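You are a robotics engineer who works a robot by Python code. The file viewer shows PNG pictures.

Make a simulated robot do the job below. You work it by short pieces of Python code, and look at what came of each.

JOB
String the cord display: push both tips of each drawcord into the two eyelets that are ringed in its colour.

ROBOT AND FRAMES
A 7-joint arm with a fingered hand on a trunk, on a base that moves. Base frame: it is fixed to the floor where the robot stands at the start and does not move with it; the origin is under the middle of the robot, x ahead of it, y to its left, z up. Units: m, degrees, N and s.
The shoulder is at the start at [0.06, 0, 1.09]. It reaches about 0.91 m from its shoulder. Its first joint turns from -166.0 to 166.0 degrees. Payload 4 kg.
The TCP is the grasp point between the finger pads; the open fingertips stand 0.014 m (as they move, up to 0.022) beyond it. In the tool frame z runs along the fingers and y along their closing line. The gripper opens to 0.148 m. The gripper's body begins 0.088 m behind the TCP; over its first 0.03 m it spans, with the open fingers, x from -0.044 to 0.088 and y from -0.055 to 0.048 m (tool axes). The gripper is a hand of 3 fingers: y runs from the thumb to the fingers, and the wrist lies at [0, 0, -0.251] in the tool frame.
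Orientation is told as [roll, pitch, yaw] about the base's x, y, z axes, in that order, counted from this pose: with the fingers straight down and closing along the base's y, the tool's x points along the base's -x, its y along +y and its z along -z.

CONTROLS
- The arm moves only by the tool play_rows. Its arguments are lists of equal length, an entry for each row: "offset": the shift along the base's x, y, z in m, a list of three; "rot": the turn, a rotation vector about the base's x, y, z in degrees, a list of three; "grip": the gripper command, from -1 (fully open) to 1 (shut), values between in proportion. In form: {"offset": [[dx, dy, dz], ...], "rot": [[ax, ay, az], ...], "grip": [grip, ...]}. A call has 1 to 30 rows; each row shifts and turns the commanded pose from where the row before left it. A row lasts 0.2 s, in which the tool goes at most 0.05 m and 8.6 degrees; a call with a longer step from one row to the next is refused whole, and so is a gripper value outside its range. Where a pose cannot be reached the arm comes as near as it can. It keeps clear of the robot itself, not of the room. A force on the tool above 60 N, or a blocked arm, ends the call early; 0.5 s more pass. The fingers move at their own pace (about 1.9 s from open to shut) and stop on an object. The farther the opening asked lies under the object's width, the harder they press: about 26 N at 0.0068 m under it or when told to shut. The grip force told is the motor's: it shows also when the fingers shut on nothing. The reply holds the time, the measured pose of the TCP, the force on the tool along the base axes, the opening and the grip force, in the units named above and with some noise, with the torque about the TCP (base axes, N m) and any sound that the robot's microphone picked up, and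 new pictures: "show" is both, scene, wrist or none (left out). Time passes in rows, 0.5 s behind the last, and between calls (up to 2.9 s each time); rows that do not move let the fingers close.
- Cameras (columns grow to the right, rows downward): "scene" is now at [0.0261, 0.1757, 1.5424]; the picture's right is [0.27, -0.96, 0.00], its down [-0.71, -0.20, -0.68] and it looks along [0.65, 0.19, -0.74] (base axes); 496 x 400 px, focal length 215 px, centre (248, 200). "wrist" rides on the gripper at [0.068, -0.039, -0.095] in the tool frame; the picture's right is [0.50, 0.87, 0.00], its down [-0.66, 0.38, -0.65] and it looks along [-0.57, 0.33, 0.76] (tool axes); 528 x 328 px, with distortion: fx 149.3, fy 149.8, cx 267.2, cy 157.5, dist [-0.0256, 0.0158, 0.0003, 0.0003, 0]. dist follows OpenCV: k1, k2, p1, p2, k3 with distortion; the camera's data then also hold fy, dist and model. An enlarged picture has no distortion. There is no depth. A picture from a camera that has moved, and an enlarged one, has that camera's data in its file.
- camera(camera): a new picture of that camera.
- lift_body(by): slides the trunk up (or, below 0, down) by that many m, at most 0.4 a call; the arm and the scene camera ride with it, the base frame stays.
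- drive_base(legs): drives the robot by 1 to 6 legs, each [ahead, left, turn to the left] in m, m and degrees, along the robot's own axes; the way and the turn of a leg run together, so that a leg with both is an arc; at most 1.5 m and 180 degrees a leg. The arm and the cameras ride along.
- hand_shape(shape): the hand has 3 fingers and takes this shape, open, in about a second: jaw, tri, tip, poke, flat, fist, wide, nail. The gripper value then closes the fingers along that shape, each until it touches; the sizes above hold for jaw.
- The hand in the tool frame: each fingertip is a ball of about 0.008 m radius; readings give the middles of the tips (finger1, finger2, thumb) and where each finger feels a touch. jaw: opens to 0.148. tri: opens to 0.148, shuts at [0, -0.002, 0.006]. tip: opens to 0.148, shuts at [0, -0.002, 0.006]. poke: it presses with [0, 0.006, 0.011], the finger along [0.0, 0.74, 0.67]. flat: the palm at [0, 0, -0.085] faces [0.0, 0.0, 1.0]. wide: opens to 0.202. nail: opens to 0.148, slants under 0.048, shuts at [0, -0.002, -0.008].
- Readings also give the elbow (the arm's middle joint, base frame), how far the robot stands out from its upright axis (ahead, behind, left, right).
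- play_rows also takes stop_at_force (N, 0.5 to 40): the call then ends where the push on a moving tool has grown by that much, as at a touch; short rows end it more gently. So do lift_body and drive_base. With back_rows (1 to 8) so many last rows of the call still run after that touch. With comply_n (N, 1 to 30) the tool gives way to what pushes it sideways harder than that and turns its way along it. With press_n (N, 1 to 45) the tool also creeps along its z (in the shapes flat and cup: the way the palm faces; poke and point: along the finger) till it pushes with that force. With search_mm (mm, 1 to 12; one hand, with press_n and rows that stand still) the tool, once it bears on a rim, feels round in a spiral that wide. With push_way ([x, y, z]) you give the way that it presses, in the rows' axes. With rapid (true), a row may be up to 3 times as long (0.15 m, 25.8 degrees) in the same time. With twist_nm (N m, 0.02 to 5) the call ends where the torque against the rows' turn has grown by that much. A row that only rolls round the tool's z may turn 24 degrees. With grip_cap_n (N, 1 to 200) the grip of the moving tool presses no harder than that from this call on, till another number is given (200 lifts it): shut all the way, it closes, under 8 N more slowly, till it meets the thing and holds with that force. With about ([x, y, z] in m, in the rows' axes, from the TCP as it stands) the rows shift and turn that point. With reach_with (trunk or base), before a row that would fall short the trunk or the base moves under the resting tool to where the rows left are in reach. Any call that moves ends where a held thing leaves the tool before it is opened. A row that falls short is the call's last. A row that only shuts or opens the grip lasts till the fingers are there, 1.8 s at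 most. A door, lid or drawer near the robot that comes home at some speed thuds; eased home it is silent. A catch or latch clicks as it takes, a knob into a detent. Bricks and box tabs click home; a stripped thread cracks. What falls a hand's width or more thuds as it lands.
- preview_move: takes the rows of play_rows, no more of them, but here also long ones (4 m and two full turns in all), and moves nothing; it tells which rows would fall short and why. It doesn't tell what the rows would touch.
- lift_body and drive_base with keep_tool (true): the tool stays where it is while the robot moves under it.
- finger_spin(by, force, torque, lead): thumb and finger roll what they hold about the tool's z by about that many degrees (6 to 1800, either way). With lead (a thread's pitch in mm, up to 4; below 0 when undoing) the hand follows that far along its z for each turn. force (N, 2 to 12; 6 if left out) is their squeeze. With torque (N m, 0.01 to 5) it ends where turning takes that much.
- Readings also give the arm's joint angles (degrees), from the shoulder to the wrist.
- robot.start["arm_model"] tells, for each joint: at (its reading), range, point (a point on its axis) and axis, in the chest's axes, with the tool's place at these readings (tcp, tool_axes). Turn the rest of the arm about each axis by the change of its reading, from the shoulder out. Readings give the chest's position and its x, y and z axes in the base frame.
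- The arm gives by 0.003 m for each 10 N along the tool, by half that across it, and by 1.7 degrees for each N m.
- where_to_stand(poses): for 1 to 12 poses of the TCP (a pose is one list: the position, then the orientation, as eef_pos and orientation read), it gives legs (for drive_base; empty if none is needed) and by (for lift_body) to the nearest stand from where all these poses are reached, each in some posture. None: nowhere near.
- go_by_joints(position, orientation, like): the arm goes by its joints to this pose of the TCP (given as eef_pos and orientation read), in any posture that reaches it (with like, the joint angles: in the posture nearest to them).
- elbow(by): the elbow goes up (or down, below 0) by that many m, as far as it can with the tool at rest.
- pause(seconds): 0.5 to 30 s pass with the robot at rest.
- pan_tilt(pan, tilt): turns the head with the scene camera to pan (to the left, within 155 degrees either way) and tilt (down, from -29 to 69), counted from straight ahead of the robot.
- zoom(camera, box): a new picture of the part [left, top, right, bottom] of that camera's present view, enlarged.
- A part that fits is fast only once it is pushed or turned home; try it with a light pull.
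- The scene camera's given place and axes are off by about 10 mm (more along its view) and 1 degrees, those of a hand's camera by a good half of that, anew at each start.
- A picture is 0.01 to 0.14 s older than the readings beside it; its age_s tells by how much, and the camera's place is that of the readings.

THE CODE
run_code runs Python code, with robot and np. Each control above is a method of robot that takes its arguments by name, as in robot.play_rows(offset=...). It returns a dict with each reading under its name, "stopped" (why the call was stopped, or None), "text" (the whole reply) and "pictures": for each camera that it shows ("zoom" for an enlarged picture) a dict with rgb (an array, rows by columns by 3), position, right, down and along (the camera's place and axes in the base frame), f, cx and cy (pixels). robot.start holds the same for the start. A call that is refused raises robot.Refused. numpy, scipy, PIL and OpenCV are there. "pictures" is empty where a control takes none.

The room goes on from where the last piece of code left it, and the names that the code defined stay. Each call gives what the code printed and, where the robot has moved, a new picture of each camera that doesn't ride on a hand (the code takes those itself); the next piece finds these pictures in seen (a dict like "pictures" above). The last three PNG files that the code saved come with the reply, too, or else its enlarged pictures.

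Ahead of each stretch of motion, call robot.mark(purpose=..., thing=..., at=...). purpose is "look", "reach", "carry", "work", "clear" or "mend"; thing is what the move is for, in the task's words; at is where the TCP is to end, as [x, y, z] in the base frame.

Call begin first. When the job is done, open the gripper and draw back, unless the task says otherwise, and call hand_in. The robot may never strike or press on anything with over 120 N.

Request:
begin()

```text
The code runs in /workdir/runs/start0.
t: 0.0
eef_pos: [0.4652, 0.0577, 1.1503]
orientation: [0.1, 0.0, 0.0]
wrist_force: [0.4, 0.2, -0.5]
torque: [0.01, 0.01, 0.0]
grip_width: 0.1479
grip_force: 0.0
shape: jaw
fingertips: [[0.0713, 0.0413, 0.006], [-0.071, 0.0408, 0.0059], [0.0003, -0.0821, 0.0062]]
joint angles: [17.1, 9.0, 28.8, 91.3, -4.4, 80.8, -77.8]
elbow: [0.1439, -0.0094, 1.4185]
trunk travel left (down, up): [-0.525, 0.065]
robot x, y, heading: [-0.0032, 0.001, -0.1]
stands out: [0.547, 0.285, 0.341, 0.261]
chest position: [0.0001, -0.0016, 1.0898]
chest axes: [[1.0, 0.0, 0.0], [0.0, 1.0, -0.0001], [0.0, 0.0001, 1.0]]
head pan, tilt: [15.9, 47.4]
at 0 s; pictures: scene
```

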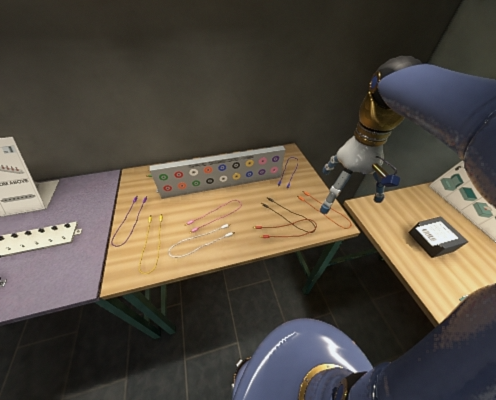

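```python
print(robot.start.keys())
print(robot.start['arm_model'])
p=robot.start['pictures']['scene']
print({k:v for k,v in p.items() if k!='rgb'})
from PIL import Image
def Z(box,name,cam='scene'):
    r=robot.zoom(camera=cam,box=box)
    z=r['pictures']['zoom']
    Image.fromarray(z['rgb']).save(name)
    return z
z1=Z([100,130,370,310],'z1.png')
z2=Z([140,135,300,205],'z2.png')
print(z1['rgb'].shape,{k:v for k,v in z1.items() if k!='rgb'})
```

```text
dict_keys(['stopped', 'text', 't', 'eef_pos', 'orientation', 'wrist_force', 'torque', 'grip_width', 'grip_force', 'shape', 'fingertips', 'joint angles', 'elbow', 'trunk travel left (down, up)', 'robot x, y, heading', 'stands out', 'chest position', 'chest axes', 'head pan, tilt', 'pictures', 'arm_model'])
{'at': [17.05, 8.99, 28.81, 91.32, -4.35, 80.78, -77.81], 'range': [[-164.0, 164.0], [-84.0, 118.0], [-147.0, 147.0], [2.0, 147.0], [-164.0, 164.0], [-115.0, 115.0], [-172.0, 172.0]], 'point': [[0.06, -0.0001, -0.1617], [0.06, -0.0001, 0.0002], [0.075, -0.0047, 0.0999], [0.1456, -0.008, 0.3277], [0.2517, 0.012, 0.3471], [0.464, 0.0578, 0.312], [0.464, 0.0578, 0.242]], 'axis': [[0.0, 0.0001, -1.0], [0.2932, 0.956, 0.0001], [0.1494, -0.0459, 0.9877], [-0.1982, 0.9773, 0.0754], [0.965, 0.208, -0.1596], [-0.2106, 0.9776, 0.0005], [0.0005, 0.0006, -1.0]], 'slides': [False, False, False, False, False, False, False], 'tcp': [0.4641, 0.0579, 0.0613], 'tool_axes': [[-1.0, 0.0005, -0.0005], [0.0005, 1.0, 0.0006], [0.0005, 0.0006, -1.0]]}
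{'position': array([0.0261, 0.1757, 1.5424]), 'right': array([ 2.747e-01, -9.615e-01,  1.000e-04]), 'down': array([-0.7078, -0.2023, -0.6768]), 'along': array([ 0.6508,  0.1859, -0.7361]), 'f': 215.1, 'cx': 248.0, 'cy': 200.0, 'age_s': 0.091}
(400, 496, 3) {'position': array([0.0261, 0.1757, 1.5424]), 'right': array([ 2.747e-01, -9.615e-01,  1.000e-04]), 'down': array([-0.7078, -0.2023, -0.6768]), 'along': array([ 0.6508,  0.1859, -0.7361]), 'f': 395.2, 'cx': 271.9, 'cy': 163.3, 'age_s': 0.091}
at 0 s; pictures: z1.png, z2.png
```

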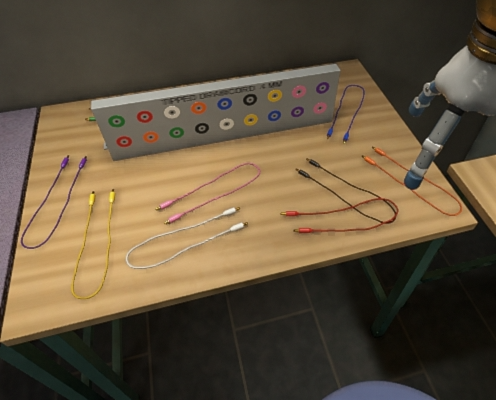

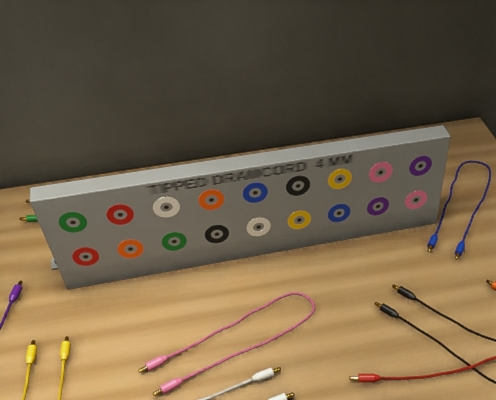

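```python
za=Z([135,150,195,200],'z1.png')
zb=Z([100,185,180,280],'z2.png')
zc=Z([240,140,360,245],'z3.png')
```

```text
at 0 s; pictures: z1.png, z2.png, z3.png
```

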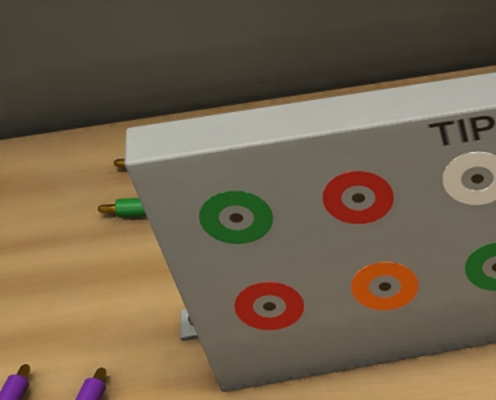

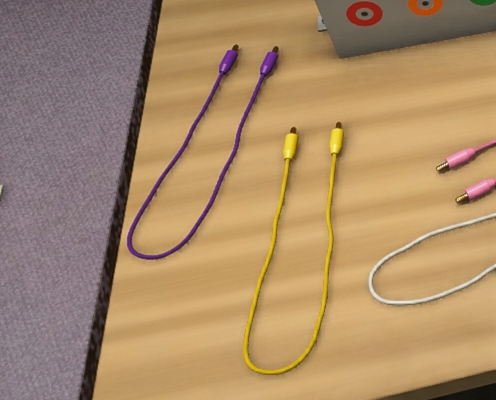

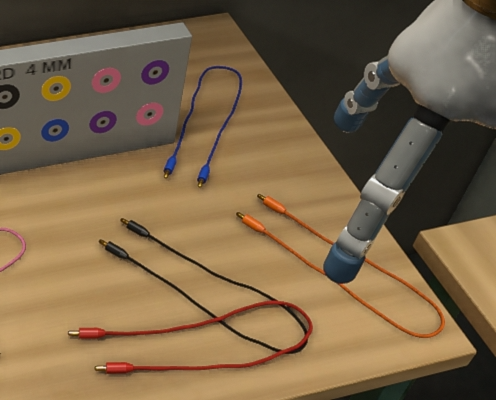

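```python
r=robot.camera(camera='wrist')
w=r['pictures']['wrist']
print({k:v for k,v in w.items() if k!='rgb'})
Image.fromarray(w['rgb']).resize((1056,656),Image.LANCZOS).save('z1.png')
```

```text
{'position': array([0.3974, 0.0192, 1.2454]), 'right': array([-5.001e-01,  8.660e-01,  1.000e-04]), 'down': array([0.6549, 0.3781, 0.6544]), 'along': array([ 0.5666,  0.3273, -0.7563]), 'f': 149.3, 'cx': 267.2, 'cy': 157.5, 'fy': 149.8, 'dist': array([-0.0256,  0.0158,  0.0003,  0.0003,  0.    ]), 'model': 'radial', 'age_s': 0.068}
at 0 s; pictures: z1.png
```

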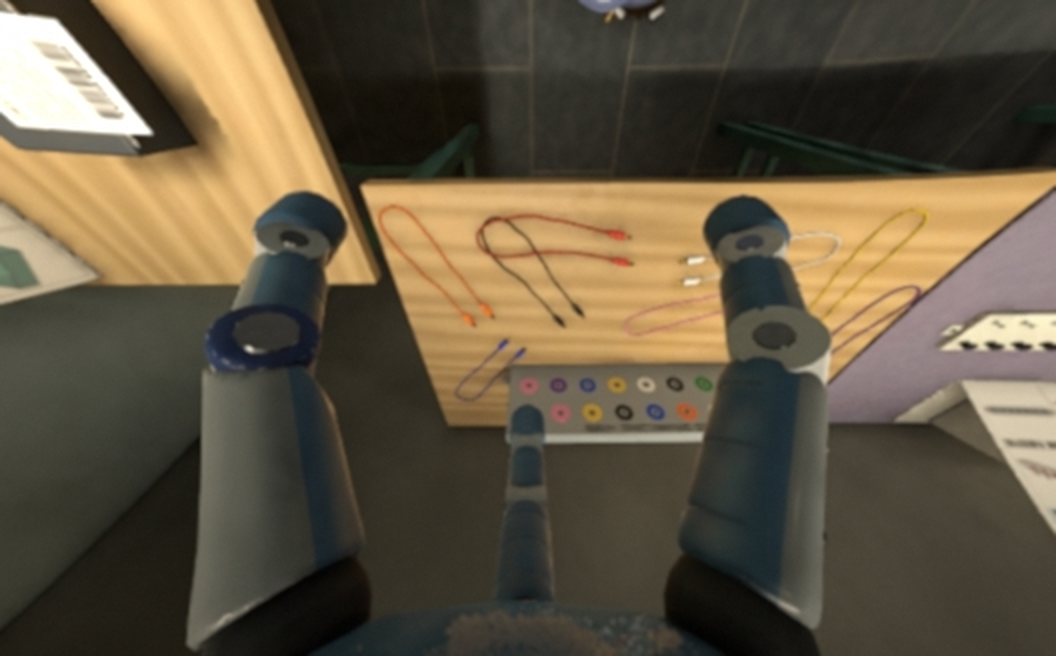

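```python
import cv2, pickle
def ray(p,u,v):
    if 'dist' in p and p.get('dist') is not None and np.any(p['dist']):
        K=np.array([[p['f'],0,p['cx']],[0,p.get('fy',p['f']),p['cy']],[0,0,1]])
        x,y=cv2.undistortPoints(np.array([[[u,v]]],float),K,np.array(p['dist']))[0,0]
    else:
        x=(u-p['cx'])/p['f']; y=(v-p['cy'])/p.get('fy',p['f'])
    d=np.array(p['along'])+x*np.array(p['right'])+y*np.array(p['down'])
    return np.array(p['position']),d/np.linalg.norm(d)
def tri(rs):
    A=np.zeros((3,3));b=np.zeros(3)
    for o,d in rs:
        M=np.eye(3)-np.outer(d,d);A+=M;b+=M@o
    X=np.linalg.solve(A,b)
    return X,[np.linalg.norm(np.cross(X-o,d)) for o,d in rs]
def onz(p,u,v,z):
    o,d=ray(p,u,v);return o+d*(z-o[2])/d[2]
def proj(p,X):
    d=np.array(X)-p['position'];x=d@p['right']/(d@p['along']);y=d@p['down']/(d@p['along'])
    if 'dist' in p and p.get('dist') is not None:
        k1,k2,p1,p2,k3=p['dist'];r2=x*x+y*y;s=1+k1*r2+k2*r2*r2
        x,y=x*s+2*p1*x*y+p2*(r2+2*x*x),y*s+p1*(r2+2*y*y)+2*p2*x*y
    return np.array([p['cx']+p['f']*x,p['cy']+p.get('fy',p['f'])*y])
def save(z,name,s=2):
    im=Image.fromarray(z['rgb']);im.resize((im.width*s,im.height*s),Image.LANCZOS).save(name)
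def Z(box,name=None,cam='scene',s=2):
    z=robot.zoom(camera=cam,box=[int(round(b)) for b in box])['pictures']['zoom']
    if name: save(z,name,s)
    return z
wz1=Z([215,155,365,235],'z1.png','wrist')
wz2=Z([175,80,345,185],'z2.png','wrist')
sz1=Z([215,140,305,210],'z3.png')
print({k:v for k,v in wz1.items() if k!='rgb'})
```

```text
{'position': array([0.3974, 0.0192, 1.2454]), 'right': array([-5.001e-01,  8.660e-01,  1.000e-04]), 'down': array([0.6549, 0.3781, 0.6544]), 'along': array([ 0.5666,  0.3273, -0.7563]), 'f': 521.1, 'cx': 183.4, 'cy': 32.6, 'age_s': 0.068}
at 0 s; pictures: z1.png, z2.png, z3.png
```

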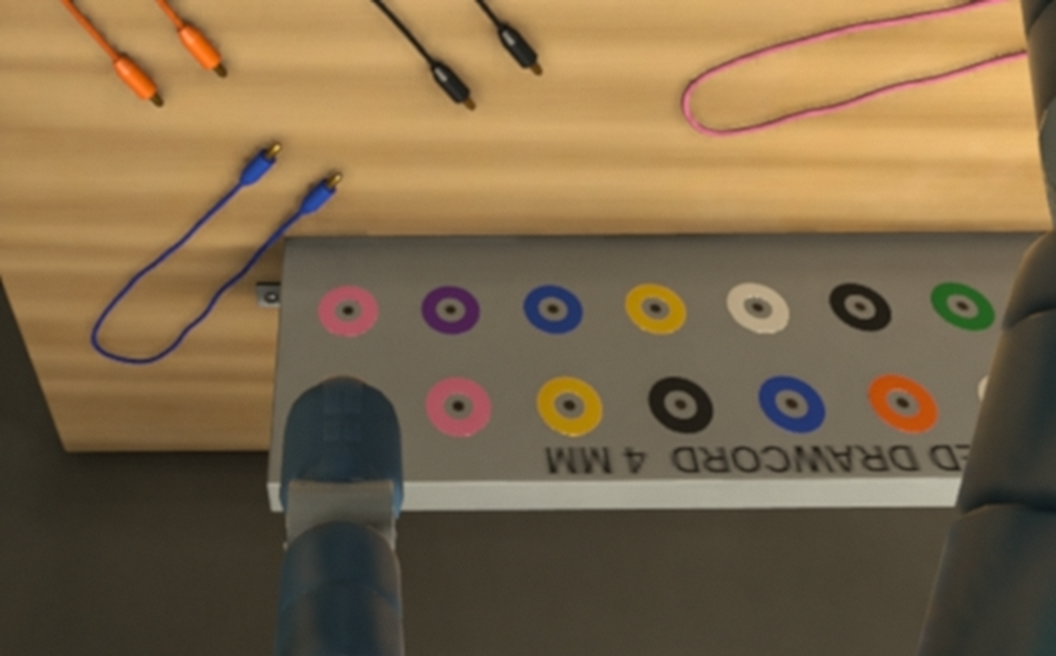

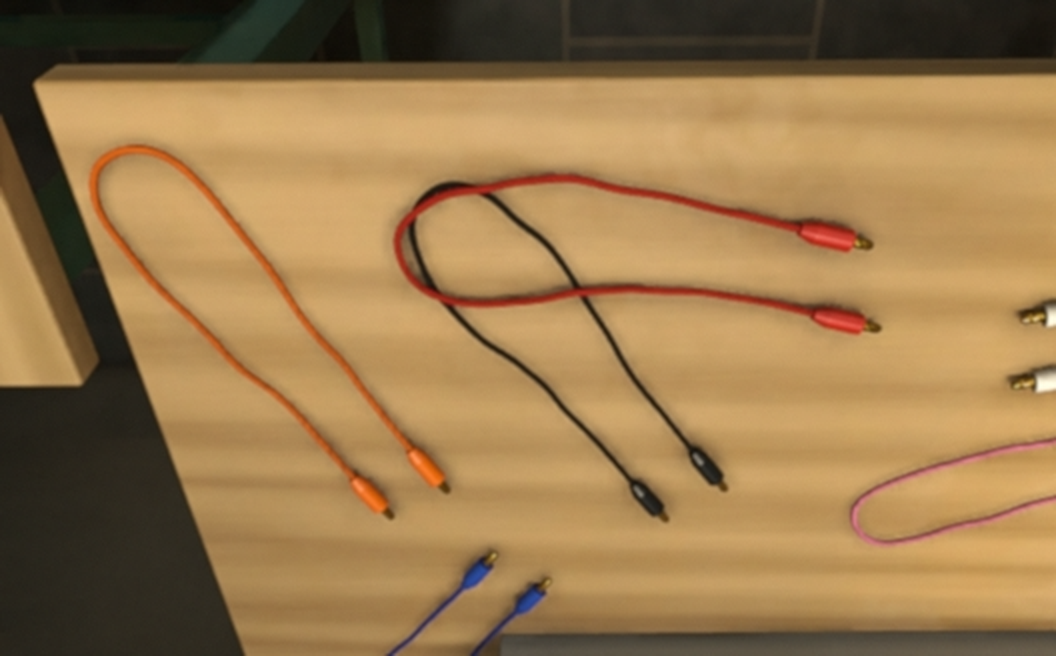

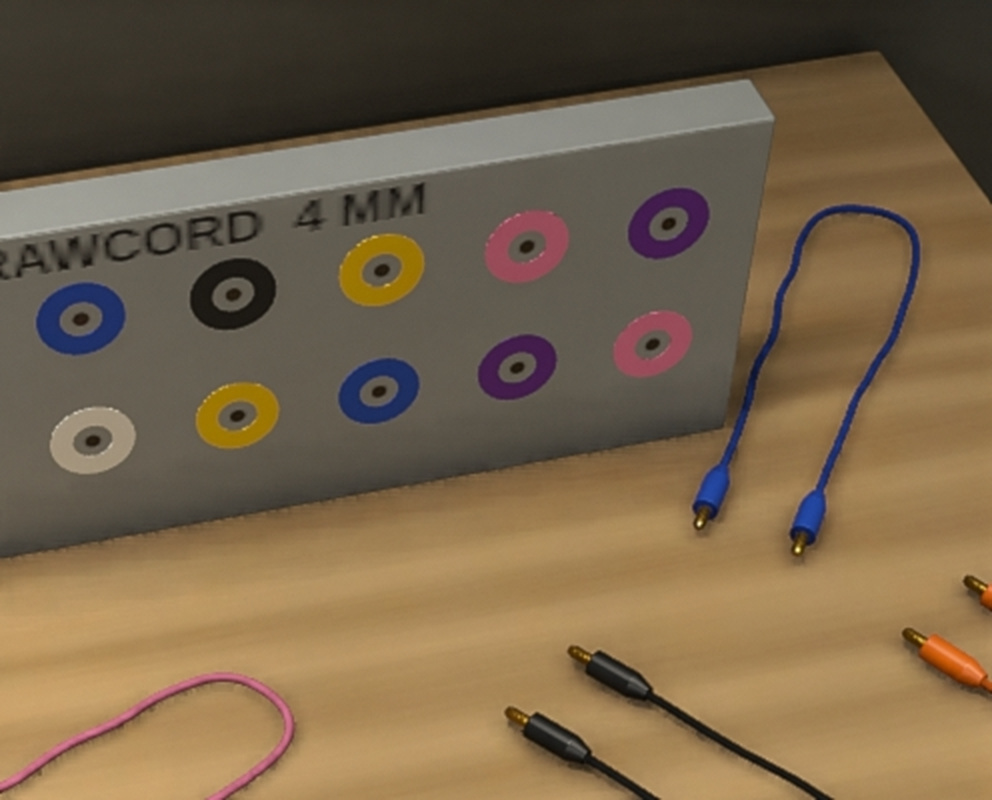

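```python
m={'pinkL':((348,310),(652,344)),'purpL':((450,309),(517,367)),'blueL':((552,309),(379,391)),'yelL':((655,308),(237,415)),'whL':((757,307),(92,440)),
'pinkU':((458,406),(527,246)),'yelU':((569,405),(381,270)),'blkU':((680,404),(233,294)),'bluU':((791,403),(80,319)),
'bot':((286,238),(724,427)),'topF':((267,484),(774,118)),'topB':((272,511),(750,80)),'tabcorner':((65,451),(878,52)),
'bluetip1':((339,176),(699,527)),'bluetip2':((278,146),(797,555)),'blk1':((472,107),(570,651)),'blk2':((540,73),(507,712))}
for k,(a,b) in m.items():
    X,e=tri([ray(wz1,a[0]/2,a[1]/2),ray(sz1,b[0]/2,b[1]/2)])
    print(k,X.round(4),np.round(e,4))
```

```text
pinkL [0.8731 0.2809 0.8505] [0.0014 0.0014]
purpL [0.8415 0.3365 0.8495] [0.0014 0.0014]
blueL [0.8097 0.3923 0.8489] [0.0017 0.0017]
yelL [0.7775 0.4487 0.8481] [0.0016 0.0016]
whL [0.746  0.5055 0.8464] [0.0016 0.0016]
pinkU [0.8379 0.3346 0.9198] [0.0012 0.0012]
yelU [0.8071 0.3909 0.9181] [0.0013 0.0013]
blkU [0.7753 0.4468 0.9172] [0.0013 0.0013]
bluU [0.744  0.5038 0.9156] [0.0014 0.0014]
bot [0.8958 0.245  0.7905] [0.002 0.002]
topF [0.8908 0.2425 0.9668] [0.0011 0.0011]
topB [0.9127 0.2567 0.969 ] [0.0011 0.0011]
tabcorner [1.2622 0.2168 0.7762] [0.0029 0.0029]
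bluetip1 [0.8202 0.2438 0.795 ] [0.0023 0.0023]
bluetip2 [0.8146 0.1982 0.7955] [0.0028 0.0028]
blk1 [0.7308 0.284  0.7927] [0.0025 0.0025]
blk2 [0.6878 0.302  0.7939] [0.0027 0.0027]
at 0 s; pictures: none, as the robot has not moved
```

```python
th=np.radians(29.5)
U=np.array([np.cos(th),np.sin(th),0]);V=np.array([-np.sin(th),np.cos(th),0]);W=np.array([0,0,1.])
O=np.array([0.746,0.5055,0.79])
def B(X): d=np.array(X)-O; return np.array([d@U,d@V,d@W])
z1=Z([100,130,370,310],'z1.png')
pts={'tabFL':(0,343),'tabFR':(477,226),'tabBR':(358,60),'tabBL':(40,106),
'pu1':(67,156),'pu2':(85,157),'y1':(94,191),'y2':(113,189),'pk1':(156,208),'pk2':(165,222),'w1':(240,209),'w2':(248,224),'r1':(281,214),'r2':(294,231),'k1':(307,160),'k2':(296,170),'o1':(373,147),'o2':(362,157),'b1':(328,138),'b2':(344,143),'g1':(86,119),
'puloop':(30,247),'yloop':(85,297),'wloop':(127,260),'pkloop':(259,168),'rloop':(396,210),'oloop':(460,210),'bloop':(355,85)}
for k,(u,v) in pts.items():
    print(k,B(onz(z1,u,v,0.794)).round(3))
print('g1',B(onz(za,98,209,0.795)).round(3),B(onz(za,113,163,0.795)).round(3))
print('robot',B([0,0,0]))
zz=Z([160,205,200,237],'z2.png')
```

```text
tabFL [-0.435  0.489  0.004]
tabFR [-0.414 -0.497  0.004]
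tabBR [ 0.274 -0.489  0.004]
tabBL [0.266 0.521 0.004]
pu1 [0.031 0.421 0.004]
pu2 [0.016 0.375 0.004]
y1 [-0.108  0.345  0.004]
y2 [-0.112  0.301  0.004]
pk1 [-0.194  0.202  0.004]
pk2 [-0.239  0.184  0.004]
w1 [-0.243  0.012  0.004]
w2 [-0.288  0.002  0.004]
r1 [-0.279 -0.077  0.004]
r2 [-0.33  -0.094  0.004]
k1 [-0.13  -0.185  0.004]
k2 [-0.157 -0.148  0.004]
o1 [-0.126 -0.371  0.004]
o2 [-0.153 -0.328  0.004]
b1 [-0.065 -0.265  0.004]
b2 [-0.093 -0.301  0.004]
g1 [0.173 0.384 0.004]
puloop [-0.236  0.47   0.004]
yloop [-0.381  0.346  0.004]
wloop [-0.317  0.267  0.004]
pkloop [-0.128 -0.058  0.004]
rloop [-0.331 -0.339  0.004]
oloop [-0.365 -0.484  0.004]
bloop [ 0.144 -0.426  0.004]
g1 [0.17  0.386 0.005] [0.217 0.38  0.005]
robot [-0.89820546 -0.07261683 -0.79      ]
at 0 s; pictures: z1.png, z2.png
```

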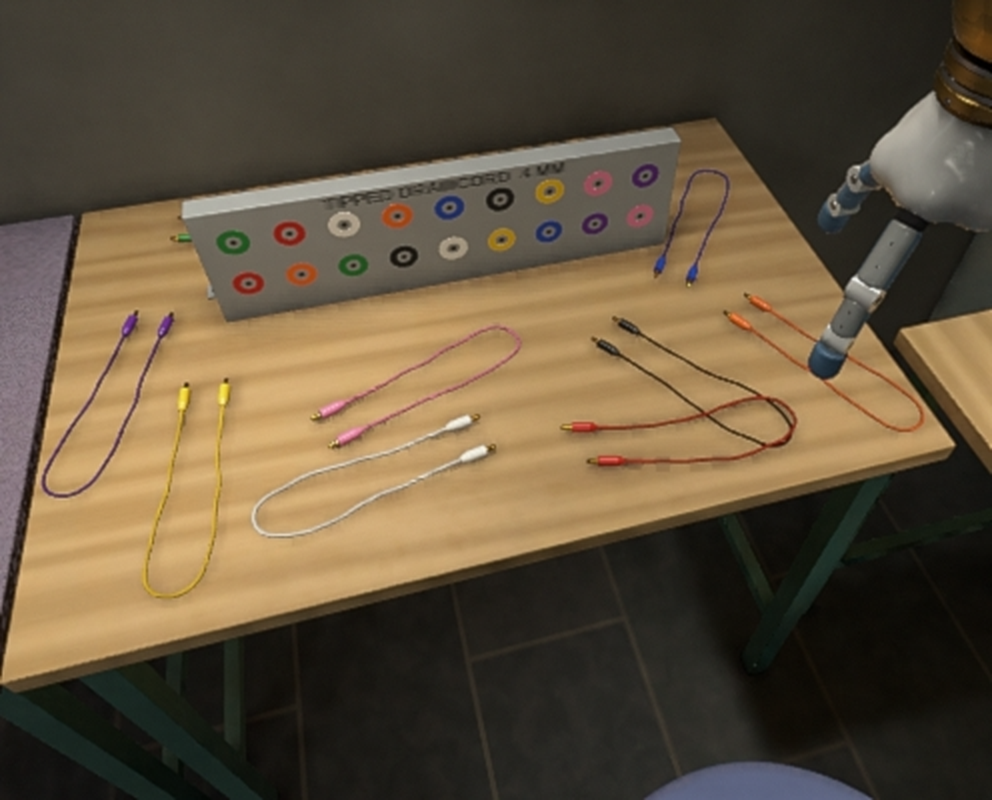

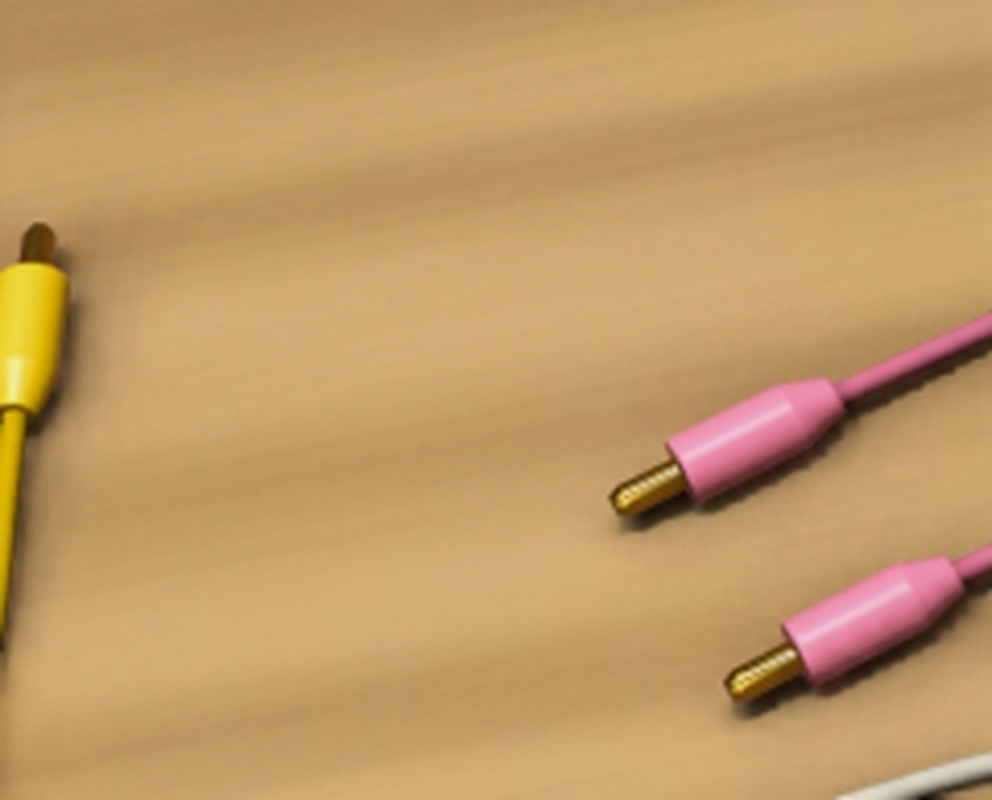

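```python
def Wd(u,v,w): return O+u*U+v*V+w*W
def pose(u,v,w,tilt,hd,roll=0): return list(Wd(u,v,w))+[roll,-tilt,29.5+hd]
def wts(ps):
    try:
        r=robot.where_to_stand(poses=[[float(x) for x in p] for p in ps]); print(r['text']); return r
    except Exception as e: print('ERR',e)
r=wts([pose(-0.015,v,w,30,0) for v in(-0.26,0.26) for w in (0.06,0.13)])
print(r.keys())
wts([pose(0.17,0.36,0.008,30,90)])
wts([pose(0.217,0.355,0.008,30,90)])
wts([pose(0.217,0.355,0.008,0,90)])
wts([pose(0.217,0.355,0.008,30,0)])
wts([pose(-0.04,-0.28,0.008,30,150)])
for a,b in [((612,505),(683,473)),((683,473),(800,410)),((800,410),(838,392)),((668,443),(700,502))]:
    print(np.linalg.norm(onz(zz,a[0]/2,a[1]/2,0.796)-onz(zz,b[0]/2,b[1]/2,0.796)))
print(np.linalg.norm(onz(zz,350,230,0.796)-zz['position'])/zz['f']/2)
```

```text
legs: [[0.225, 0.225, 0.0]]
by: 0.0
dict_keys(['stopped', 'text', 'legs', 'by', 'pictures'])
legs: [[0.375, 0.375, 0.0], [0.0, 0.0, 15.0]]
by: 0.0
legs: [[0.375, 0.45, 0.0], [0.0, 0.0, 30.0]]
by: 0.0
legs: [[0.375, 0.45, 0.0], [0.0, 0.0, 30.0]]
by: 0.0
legs: [[0.375, 0.375, 0.0], [0.0, 0.0, 15.0]]
by: 0.0
legs: [[0.45, 0.225, 0.0]]
by: 0.0
0.012822140074119956
0.02235107821086445
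0.007119982966071468
0.014818432913399238
0.0001802762181721861
at 0 s; pictures: scene
```

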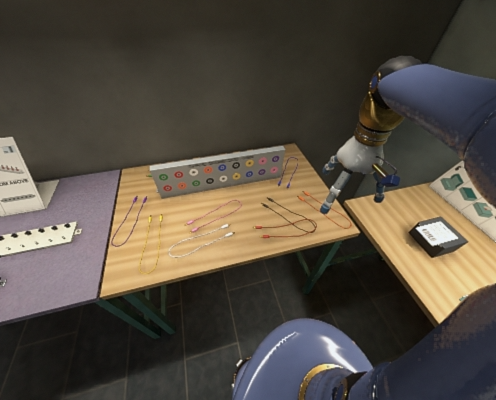

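```python
zb=Z([200,290,400,400],'z1.png')
zw=Z([260,0,380,60],'z2.png','wrist')
print(zb['rgb'].shape)
for u,v in [(300,319),(240,368),(330,365),(233,399),(365,355)]:
    print((u,v),[onz(p,u,v,z).round(3)[:2] for z in (0.05,0.3,0.6,0.9)])
print([onz(w,305,8,z).round(3)[:2] for z in (0.05,0.3,0.6,0.9)])
```

```text
(400, 496, 3)
(300, 319) [array([ 0.464, -0.037]), array([ 0.39 , -0.002]), array([0.302, 0.041]), array([0.214, 0.084])]
(240, 368) [array([0.13 , 0.251]), array([0.112, 0.238]), array([0.092, 0.223]), array([0.071, 0.208])]
(330, 365) [array([ 0.279, -0.224]), array([ 0.237, -0.157]), array([ 0.186, -0.076]), array([0.135, 0.004])]
(233, 399) [array([0.001, 0.248]), array([0.005, 0.236]), array([0.01 , 0.221]), array([0.015, 0.207])]
(365, 355) [array([ 0.38 , -0.413]), array([ 0.321, -0.315]), array([ 0.25 , -0.196]), array([ 0.178, -0.078])]
[array([0.211, 0.16 ]), array([0.25 , 0.131]), array([0.297, 0.095]), array([0.343, 0.06 ])]
at 0 s; pictures: z1.png, z2.png
```

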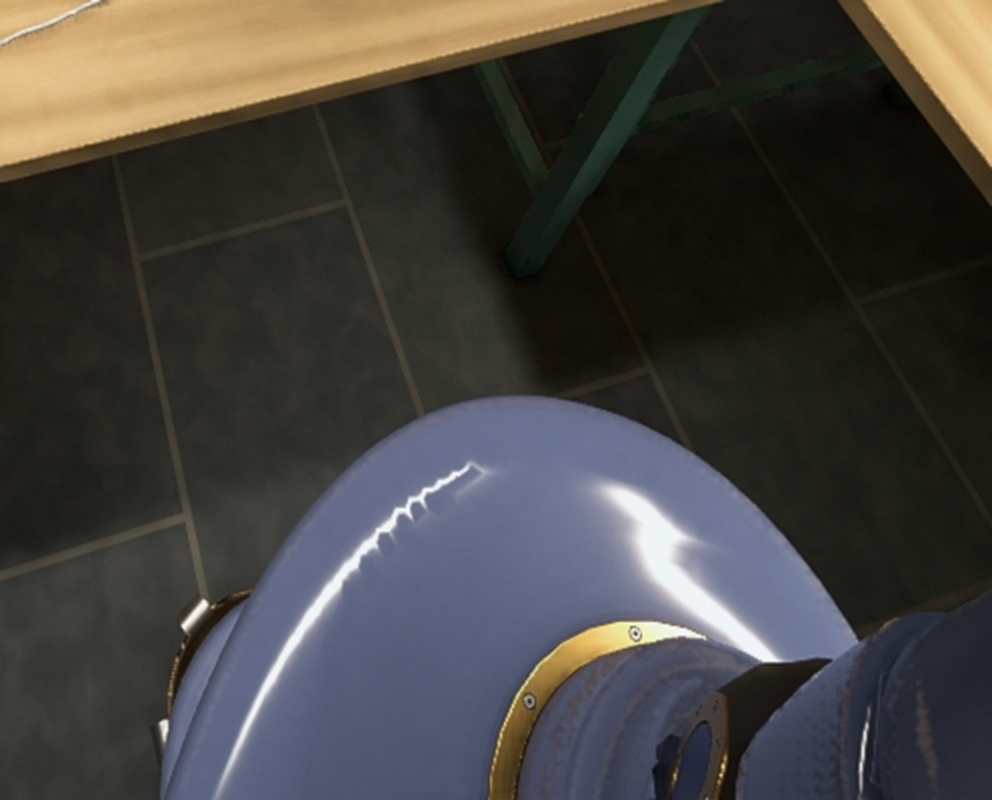

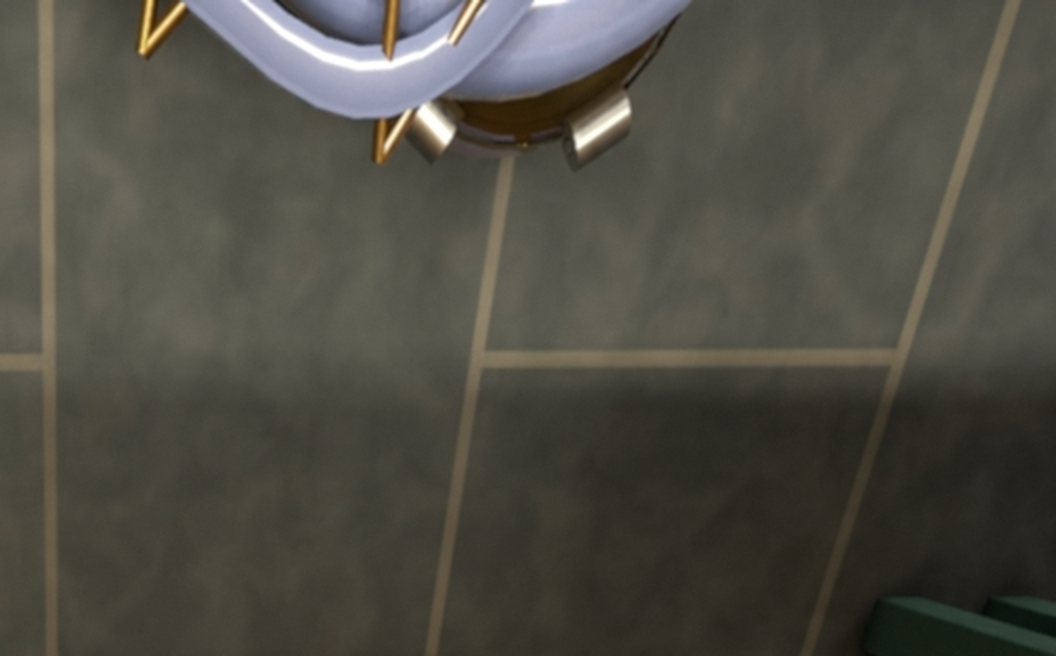

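```python
from scipy.spatial.transform import Rotation as Ro
last=robot.start
def drive_to(u,v,hd=29.5,**kw):
    global last
    x,y,h=last['robot x, y, heading']
    P=Wd(u,v,0); d=np.array([P[0]-x,P[1]-y]); ph=np.radians(hd-h)
    a=-(np.radians(h)+ph/2); Rm=np.array([[np.cos(a),-np.sin(a)],[np.sin(a),np.cos(a)]])
    l=Rm@d/np.sinc(ph/2/np.pi)
    last=robot.drive_base(legs=[[float(l[0]),float(l[1]),float(np.degrees(ph))]],**kw)
    return last
robot.mark(purpose='reach',thing='blue drawcord',at=[float(x) for x in Wd(-0.255,-0.05,0.36)])
r=drive_to(-0.72,-0.11)
print(r['text'])
x,y,h=r['robot x, y, heading'];print(B([x,y,0]))
```

```text
t: 2.2
eef_pos: [0.5443, 0.3318, 1.1501]
orientation: [-0.1, 0.0, 29.5]
wrist_force: [0.1, -0.4, 0.0]
torque: [0.01, 0.0, 0.0]
grip_width: 0.1479
grip_force: 0.0
shape: jaw
fingertips: [[0.0713, 0.0413, 0.006], [-0.071, 0.0408, 0.0059], [0.0003, -0.0821, 0.0062]]
joint angles: [17.0, 9.0, 28.8, 91.3, -4.4, 80.8, -77.8]
elbow: [0.2979, 0.1188, 1.418]
trunk travel left (down, up): [-0.525, 0.065]
robot x, y, heading: [0.1633, 0.0524, 29.7]
stands out: [0.547, 0.343, 0.34, 0.316]
chest position: [0.1694, 0.0516, 1.0908]
chest axes: [[0.87, 0.4931, 0.0], [-0.4931, 0.87, 0.0], [0.0, 0.0, 1.0]]
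head pan, tilt: [15.9, 47.4]
[-0.73027338 -0.10742296 -0.79      ]
at 2 s; pictures: scene
```

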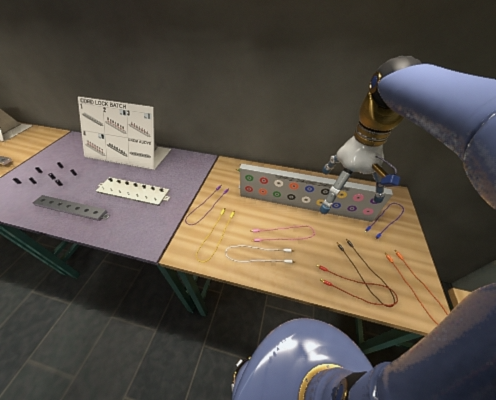

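```python
r=robot.camera(camera='wrist'); w=r['pictures']['wrist']; save(w,'z1.png')
s=robot.camera(camera='scene')['pictures']['scene']
zs=Z([165,140,450,340],'z2.png')
zs2=Z([345,185,425,250],'z3.png')
print(r.keys())
```

```text
dict_keys(['stopped', 'text', 'taken', 'pictures'])
at 2 s; pictures: z1.png, z2.png, z3.png
```

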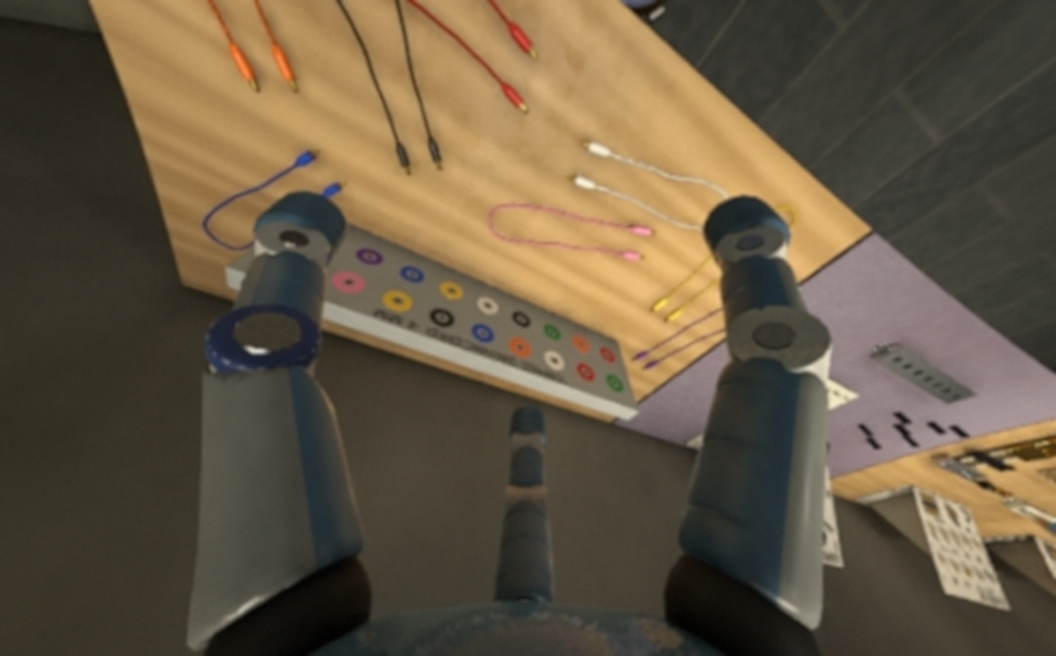

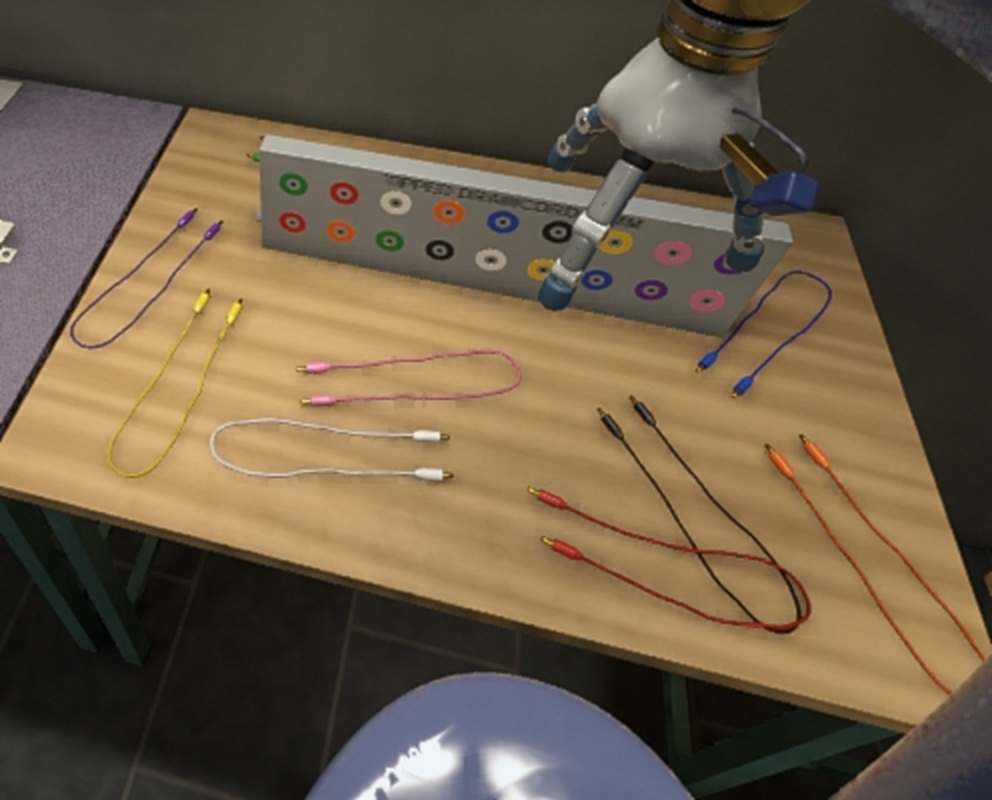

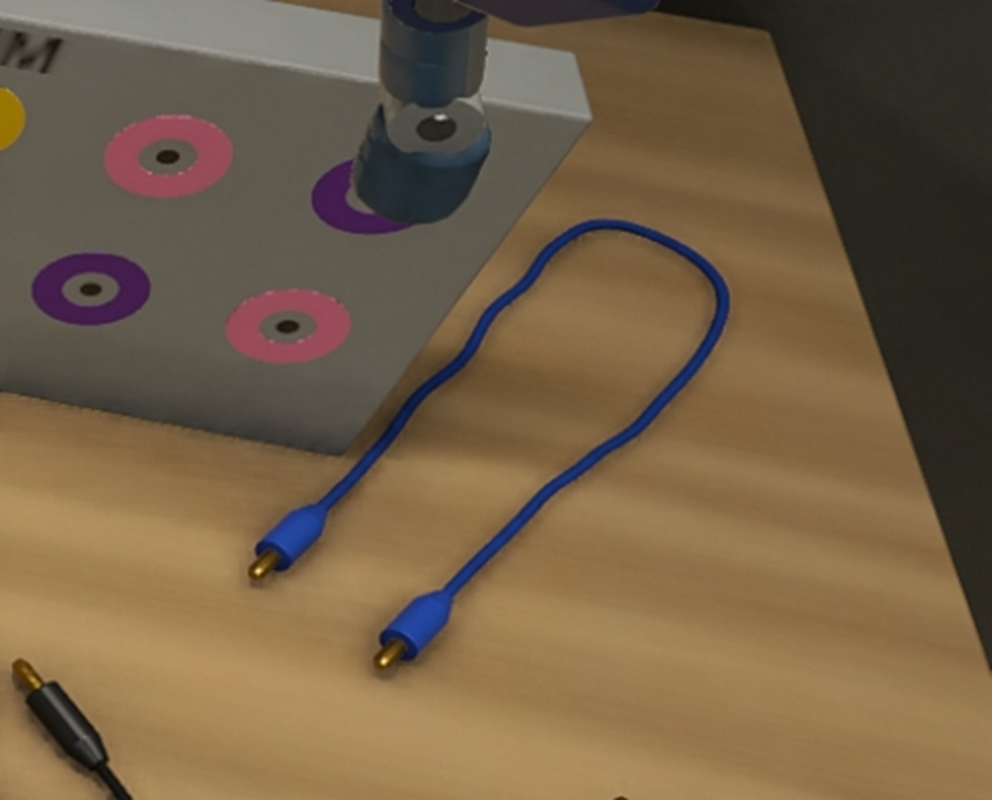

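```python
from scipy.optimize import least_squares
from scipy import ndimage as ndi
UP=['green','red','white','orange','blue','black','yellow','pink','purple']
LO=['red','orange','green','black','white','yellow','blue','purple','pink']
# params: board x,y,z(lower row centre),yaw,pitch,rowgap ; scene 6 ; wrist 6
PAR=np.zeros(18);PAR[:6]=[0.746,0.5055,0.848,th,0.065,0.07]
def eyelet(c,row,P=None):
    P=PAR if P is None else P
    Vv=np.array([-np.sin(P[3]),np.cos(P[3]),0])
    return P[:3]+Vv*(4-c)*P[4]+W*row*P[5]
def cal(pic,cam,P=None):
    P=PAR if P is None else P
    o=P[6:12] if cam=='scene' else P[12:18]
    M=np.array([pic['right'],pic['down'],pic['along']]).T
    uu,_,vv=np.linalg.svd(M);M=uu@vv
    M2=M@Ro.from_rotvec(o[3:]).as_matrix()
    q=dict(pic);q['position']=np.array(pic['position'])+M@o[:3];q['right'],q['down'],q['along']=M2.T
    return q
def meta(z): return {k:v for k,v in z.items() if k!='rgb'}
def find_eye(z,cam,c,row,tol=0.012):
    q=cal(z,cam);E=eyelet(c,row);Vv=np.array([-np.sin(PAR[3]),np.cos(PAR[3]),0])
    n=121;g=np.linspace(-0.03,0.03,n)
    src=np.float32([proj(q,E+a*Vv+b*W) for a,b in[(-.03,-.03),(.03,-.03),(.03,.03),(-.03,.03)]])
    H=cv2.getPerspectiveTransform(np.float32([[0,0],[n-1,0],[n-1,n-1],[0,n-1]]),src-0.5)
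    im=cv2.warpPerspective(z['rgb'],H,(n,n),flags=cv2.INTER_LINEAR|cv2.WARP_INVERSE_MAP).astype(np.float32)
    gr=im.mean(2)
    yy,xx=np.mgrid[-16:17,-16:17];rr=np.hypot(xx,yy)*0.5
    T=np.clip((rr-2.5)/1.0,0,1).astype(np.float32);mask=(rr<=6.5).astype(np.float32)
    res=cv2.matchTemplate(gr,T,cv2.TM_CCOEFF_NORMED,mask=mask);res=np.nan_to_num(res,nan=-1,posinf=-1,neginf=-1)
    Y,X=np.mgrid[:res.shape[0],:res.shape[1]];res[np.hypot(X+16-60,Y+16-60)>tol/0.0005]=-1
    j,i=np.unravel_index(res.argmax(),res.shape);sc=res[j,i]
    try:
        di=0.5*(res[j,i-1]-res[j,i+1])/(res[j,i-1]-2*sc+res[j,i+1]);dj=0.5*(res[j-1,i]-res[j+1,i])/(res[j-1,i]-2*sc+res[j+1,i])
    except: di=dj=0
    uv=cv2.perspectiveTransform(np.float32([[[i+16+di,j+16+dj]]]),H)[0,0]+0.5
    return uv,sc,((i+16+di-60)*0.5,(j+16+dj-60)*0.5)
OBS=[];NV=[0]
def add_view(pics,cam,minsc=0.9,tol=0.012,verbose=True):
    vid=NV[0];NV[0]+=1;got=[]
    for z in pics:
        for row in(0,1):
            for c in range(9):
                q=cal(z,cam)
                if (eyelet(c,row)-q['position'])@q['along']<0.03: continue
                uv=proj(q,eyelet(c,row));h,wd=z['rgb'].shape[:2]
                if not(15<uv[0]<wd-15 and 15<uv[1]<h-15): continue
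                uv,sc,d=find_eye(z,cam,c,row,tol)
                if sc>minsc: OBS.append((vid,cam,meta(z),c,row,uv));got.append((c,row,round(float(sc),2),np.round(d,1).tolist()))
    if verbose: print(cam,vid,got)
    return got
def board_zooms(cam,size=None):
    full=robot.camera(camera=cam)['pictures'][cam];q=cal(full,cam);h,wd=full['rgb'].shape[:2];out=[]
    for c in (1,4,7):
        X=eyelet(c,0.5)
        if (X-q['position'])@q['along']<0.03: continue
        uv=proj(q,X);bw=size or wd/6;bh=bw*h/wd
        l=np.clip(uv[0]-bw/2,0,wd-bw);t=np.clip(uv[1]-bh/2,0,h-bh)
        out.append(Z([l,t,l+bw,t+bh],cam=cam))
    return out
add_view([sz1,za],'scene');add_view([wz1],'wrist')
add_view(board_zooms('scene'),'scene');add_view(board_zooms('wrist',110),'wrist')
```

```text
scene 0 [(4, 0, 0.96, [-0.1, -4.5]), (5, 0, 0.95, [-0.1, -3.2]), (6, 0, 0.95, [0.1, -2.0]), (7, 0, 0.95, [0.7, -0.9]), (8, 0, 0.95, [1.6, 0.3]), (4, 1, 0.95, [-0.8, -6.5]), (5, 1, 0.96, [-1.0, -5.5]), (6, 1, 0.95, [-0.8, -4.5]), (7, 1, 0.95, [-0.2, -3.5]), (8, 1, 0.96, [0.6, -2.5]), (0, 0, 0.93, [3.5, -9.2]), (1, 0, 0.95, [2.1, -8.0]), (0, 1, 0.94, [3.0, -10.6]), (1, 1, 0.93, [1.5, -9.6]), (2, 1, 0.94, [0.4, -8.6])]
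wrist 1 [(2, 0, 0.93, [-0.2, -1.2]), (3, 0, 0.93, [-0.4, -0.2]), (4, 0, 0.93, [-0.5, 0.8]), (5, 0, 0.93, [-0.2, 1.8]), (6, 0, 0.92, [0.1, 2.8]), (7, 0, 0.92, [0.8, 3.7]), (8, 0, 0.93, [1.6, 4.7]), (3, 1, 0.93, [0.2, -2.7]), (4, 1, 0.93, [0.1, -1.9]), (5, 1, 0.94, [0.4, -1.0]), (6, 1, 0.95, [0.6, -0.1]), (7, 1, 0.93, [1.2, 0.8])]
scene 2 [(7, 0, 0.94, [-5.1, -10.3]), (8, 0, 0.94, [-4.3, -9.8])]
wrist 3 [(3, 0, 0.94, [3.4, -10.8]), (4, 0, 0.96, [1.5, -9.9]), (4, 1, 0.96, [1.9, -11.0]), (3, 0, 0.94, [3.4, -10.8]), (4, 0, 0.95, [1.5, -10.0]), (5, 0, 0.95, [-0.0, -8.7]), (6, 0, 0.95, [-1.2, -7.4]), (4, 1, 0.96, [1.9, -11.0]), (5, 1, 0.95, [0.2, -10.1]), (6, 1, 0.96, [-1.1, -8.9]), (5, 0, 0.95, [-0.0, -8.9]), (6, 0, 0.95, [-1.3, -7.6]), (7, 0, 0.95, [-2.2, -6.4]), (5, 1, 0.95, [0.2, -10.2]), (6, 1, 0.96, [-1.2, -9.1]), (7, 1, 0.95, [-2.2, -8.0])]
at 2 s; pictures: 033_zoom.png, 034_zoom.png, 035_zoom.png
```

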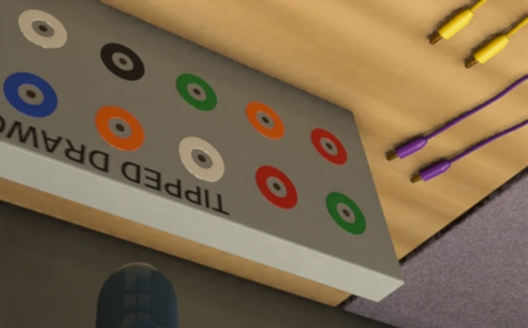

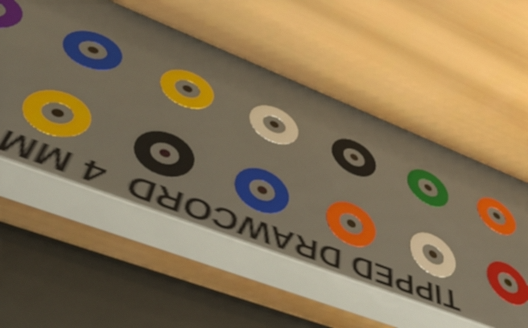

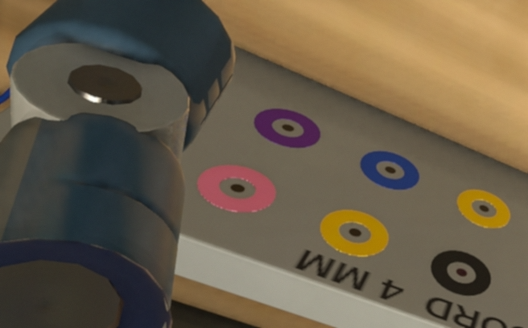

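```python
EXTRA=[]  # functions P->residual list
def fit(verbose=True,sv=(0.0007,0.0012),use=None):
    global PAR,VOFF
    obs=[o for o in OBS if use is None or o[0] in use]
    vids=sorted({o[0] for o in obs});ix={v:i for i,v in enumerate(vids)}
    def res(x):
        P=x[:18];out=[]
        cache={}
        for vid,cam,m,c,row,uv in obs:
            if id(m) not in cache or True:
                key=(vid,m['f'],m['cx'],m['cy'])
                if key not in cache:
                    Pv=P.copy();o=x[18+6*ix[vid]:24+6*ix[vid]]
                    if cam=='scene':Pv[6:12]+=o
                    else:Pv[12:18]+=o
                    cache[key]=cal(m,cam,Pv)
            q=cache[key];E=eyelet(c,row,P)
            dist=(E-q['position'])@q['along']
            out+=list((proj(q,E)-uv)/m['f']*dist/0.0003)
        out+=list(P[6:9]/0.008)+list(P[9:12]/0.015)+list(P[12:15]/0.005)+list(P[15:18]/0.009)
        for i in range(len(vids)):
            o=x[18+6*i:24+6*i];out+=list(o[:3]/sv[0])+list(o[3:]/sv[1])
        for f in EXTRA: out+=list(f(P))
        return np.array(out)
    s=least_squares(res,np.r_[PAR,np.zeros(6*len(vids))],x_scale=0.001,loss='soft_l1',f_scale=3)
    PAR=s.x[:18].copy();VOFF={v:s.x[18+6*i:24+6*i] for v,i in ix.items()}
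    if verbose:
        sd=np.sqrt(np.diag(np.linalg.inv(s.jac.T@s.jac)))
        print('board',PAR[:3].round(4),np.degrees(PAR[3]).round(2),PAR[4:6].round(5),'sd',(sd[:6]*1000).round(1))
        print('scene',(PAR[6:9]*1000).round(1),np.degrees(PAR[9:12]).round(2),'sd',(sd[6:12]*1000).round(1))
        print('wrist',(PAR[12:15]*1000).round(1),np.degrees(PAR[15:18]).round(2),'sd',(sd[12:18]*1000).round(1))
        print('rms mm',np.sqrt(np.mean(s.fun[:2*len(obs)]**2))*0.3)
        print('views',{v:(o*1000).round(1).tolist() for v,o in VOFF.items()})
fit()
OBS[:]=[o for o in OBS if o[0]<2];NV[0]=2
add_view(board_zooms('scene'),'scene',verbose=False);add_view(board_zooms('wrist',110),'wrist',verbose=False)
fit()
save(s,'z1.png',1)
```

```text
board [0.7264 0.4888 0.8614] 30.71 [0.06256 0.06543] sd [7.2 5.1 6.6 6.6 0.6 0.7]
scene [-9.  -7.4 14.3] [-0.45  0.86 -0.07] sd [3.3 4.5 4.2 3.9 4.9 4.9]
wrist [-3.4 -1.9 -3.9] [ 0.34  0.6  -0.16] sd [4.8 3.9 4.5 2.6 4.4 5. ]
rms mm 0.060249086583719455
views {0: [-0.2, -0.0, 0.2, -0.1, -0.4, 0.3], 1: [-0.2, -0.0, -0.3, -0.1, -0.2, 0.1], 2: [0.1, -0.1, -0.1, 0.1, 0.5, -0.3], 3: [0.2, -0.0, 0.2, 0.2, 0.4, -0.1]}
board [0.7259 0.4885 0.8614] 30.74 [0.06253 0.06543] sd [7.2 5.  6.5 6.5 0.6 0.7]
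scene [-8.8 -8.2 14.6] [-0.53  0.86 -0.1 ] sd [2.4 4.  4.1 2.5 4.5 4.8]
wrist [-3.4 -2.1 -4. ] [ 0.35  0.62 -0.15] sd [4.8 3.9 4.4 2.2 4.3 4.9]
rms mm 0.03752508537578552
views {0: [-0.2, -0.0, 0.1, 0.0, -0.4, 0.4], 1: [-0.2, -0.0, -0.2, -0.1, -0.4, -0.2], 2: [0.1, -0.0, 0.0, -0.1, 0.5, -0.4], 3: [0.2, -0.0, 0.2, 0.2, 0.6, 0.2]}
at 2 s; pictures: z1.png
```

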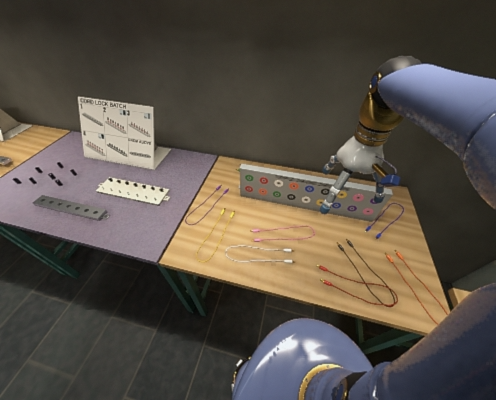

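```python
def setframe():
    global U,V,O,HD
    HD=np.degrees(PAR[3]);U=np.array([np.cos(PAR[3]),np.sin(PAR[3]),0]);V=np.array([-np.sin(PAR[3]),np.cos(PAR[3]),0])
    O=np.array([PAR[0],PAR[1],ZT])
ZT=0.80
setframe()
def tri2(items): return tri([ray(cal(z,cam),u/2,v/2) for z,cam,u,v in items])
for k in ['bot','topF','topB','tabcorner','bluetip1','bluetip2','blk1','blk2']:
    a,b=m[k];X,e=tri2([(wz1,'wrist',*a),(sz1,'scene',*b)]);print(k,B(X).round(4),np.round(e,4))
X,e=tri2([(sz1,'scene',724,427),(zs2,'scene',345,454)]);print('bot',B(X).round(4),e)
X,e=tri2([(sz1,'scene',878,52),(zs2,'scene',769,31)]);print('corner',B(X).round(4),e)
robot.mark(purpose='reach',thing='blue drawcord',at=[float(x) for x in Wd(-0.07,-0.3,0.01)])
last=robot.hand_shape(shape='nail');print(last['text'])
zh=Z([300,110,420,230],'z1.png')
```

```text
bot [-0.0037 -0.2901  0.0069] [0. 0.]
topF [ 0.0016 -0.292   0.1709] [0.0003 0.0003]
topB [ 0.026  -0.2907  0.1736] [0.0002 0.0002]
tabcorner [ 0.2693 -0.4867  0.0011] [0.0003 0.0003]
bluetip1 [-0.0647 -0.2544  0.0097] [0.0003 0.0003]
bluetip2 [-0.0913 -0.2898  0.0097] [0.0007 0.0007]
blk1 [-0.1183 -0.1768  0.0068] [0.0002 0.0002]
blk2 [-0.1449 -0.1406  0.0079] [0.0003 0.0003]
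bot [ 0.0109 -0.2975 -0.0075] [np.float64(0.0001557681627386363), np.float64(0.00015576816273865177)]
corner [ 0.2826 -0.4942 -0.0084] [np.float64(0.00031780581826535575), np.float64(0.0003178058182652482)]
t: 3.1
eef_pos: [0.5441, 0.3316, 1.1501]
orientation: [-0.1, 0.0, 29.5]
wrist_force: [-0.2, -0.4, -0.1]
torque: [0.03, -0.01, 0.0]
grip_width: 0.1479
grip_force: 0.0
shape: nail
fingertips: [[0.0713, 0.0413, 0.006], [-0.071, 0.0408, 0.0059], [0.0003, -0.0821, 0.0062]]
joint angles: [17.1, 9.0, 28.8, 91.3, -4.4, 80.8, -77.8]
elbow: [0.2979, 0.1188, 1.418]
trunk travel left (down, up): [-0.525, 0.065]
robot x, y, heading: [0.163, 0.0522, 29.7]
stands out: [0.547, 0.343, 0.341, 0.316]
chest position: [0.1691, 0.0515, 1.0908]
chest axes: [[0.8702, 0.4928, 0.0], [-0.4928, 0.8702, -0.0001], [0.0, 0.0001, 1.0]]
head pan, tilt: [15.9, 47.4]
at 3 s; pictures: scene, z1.png
```

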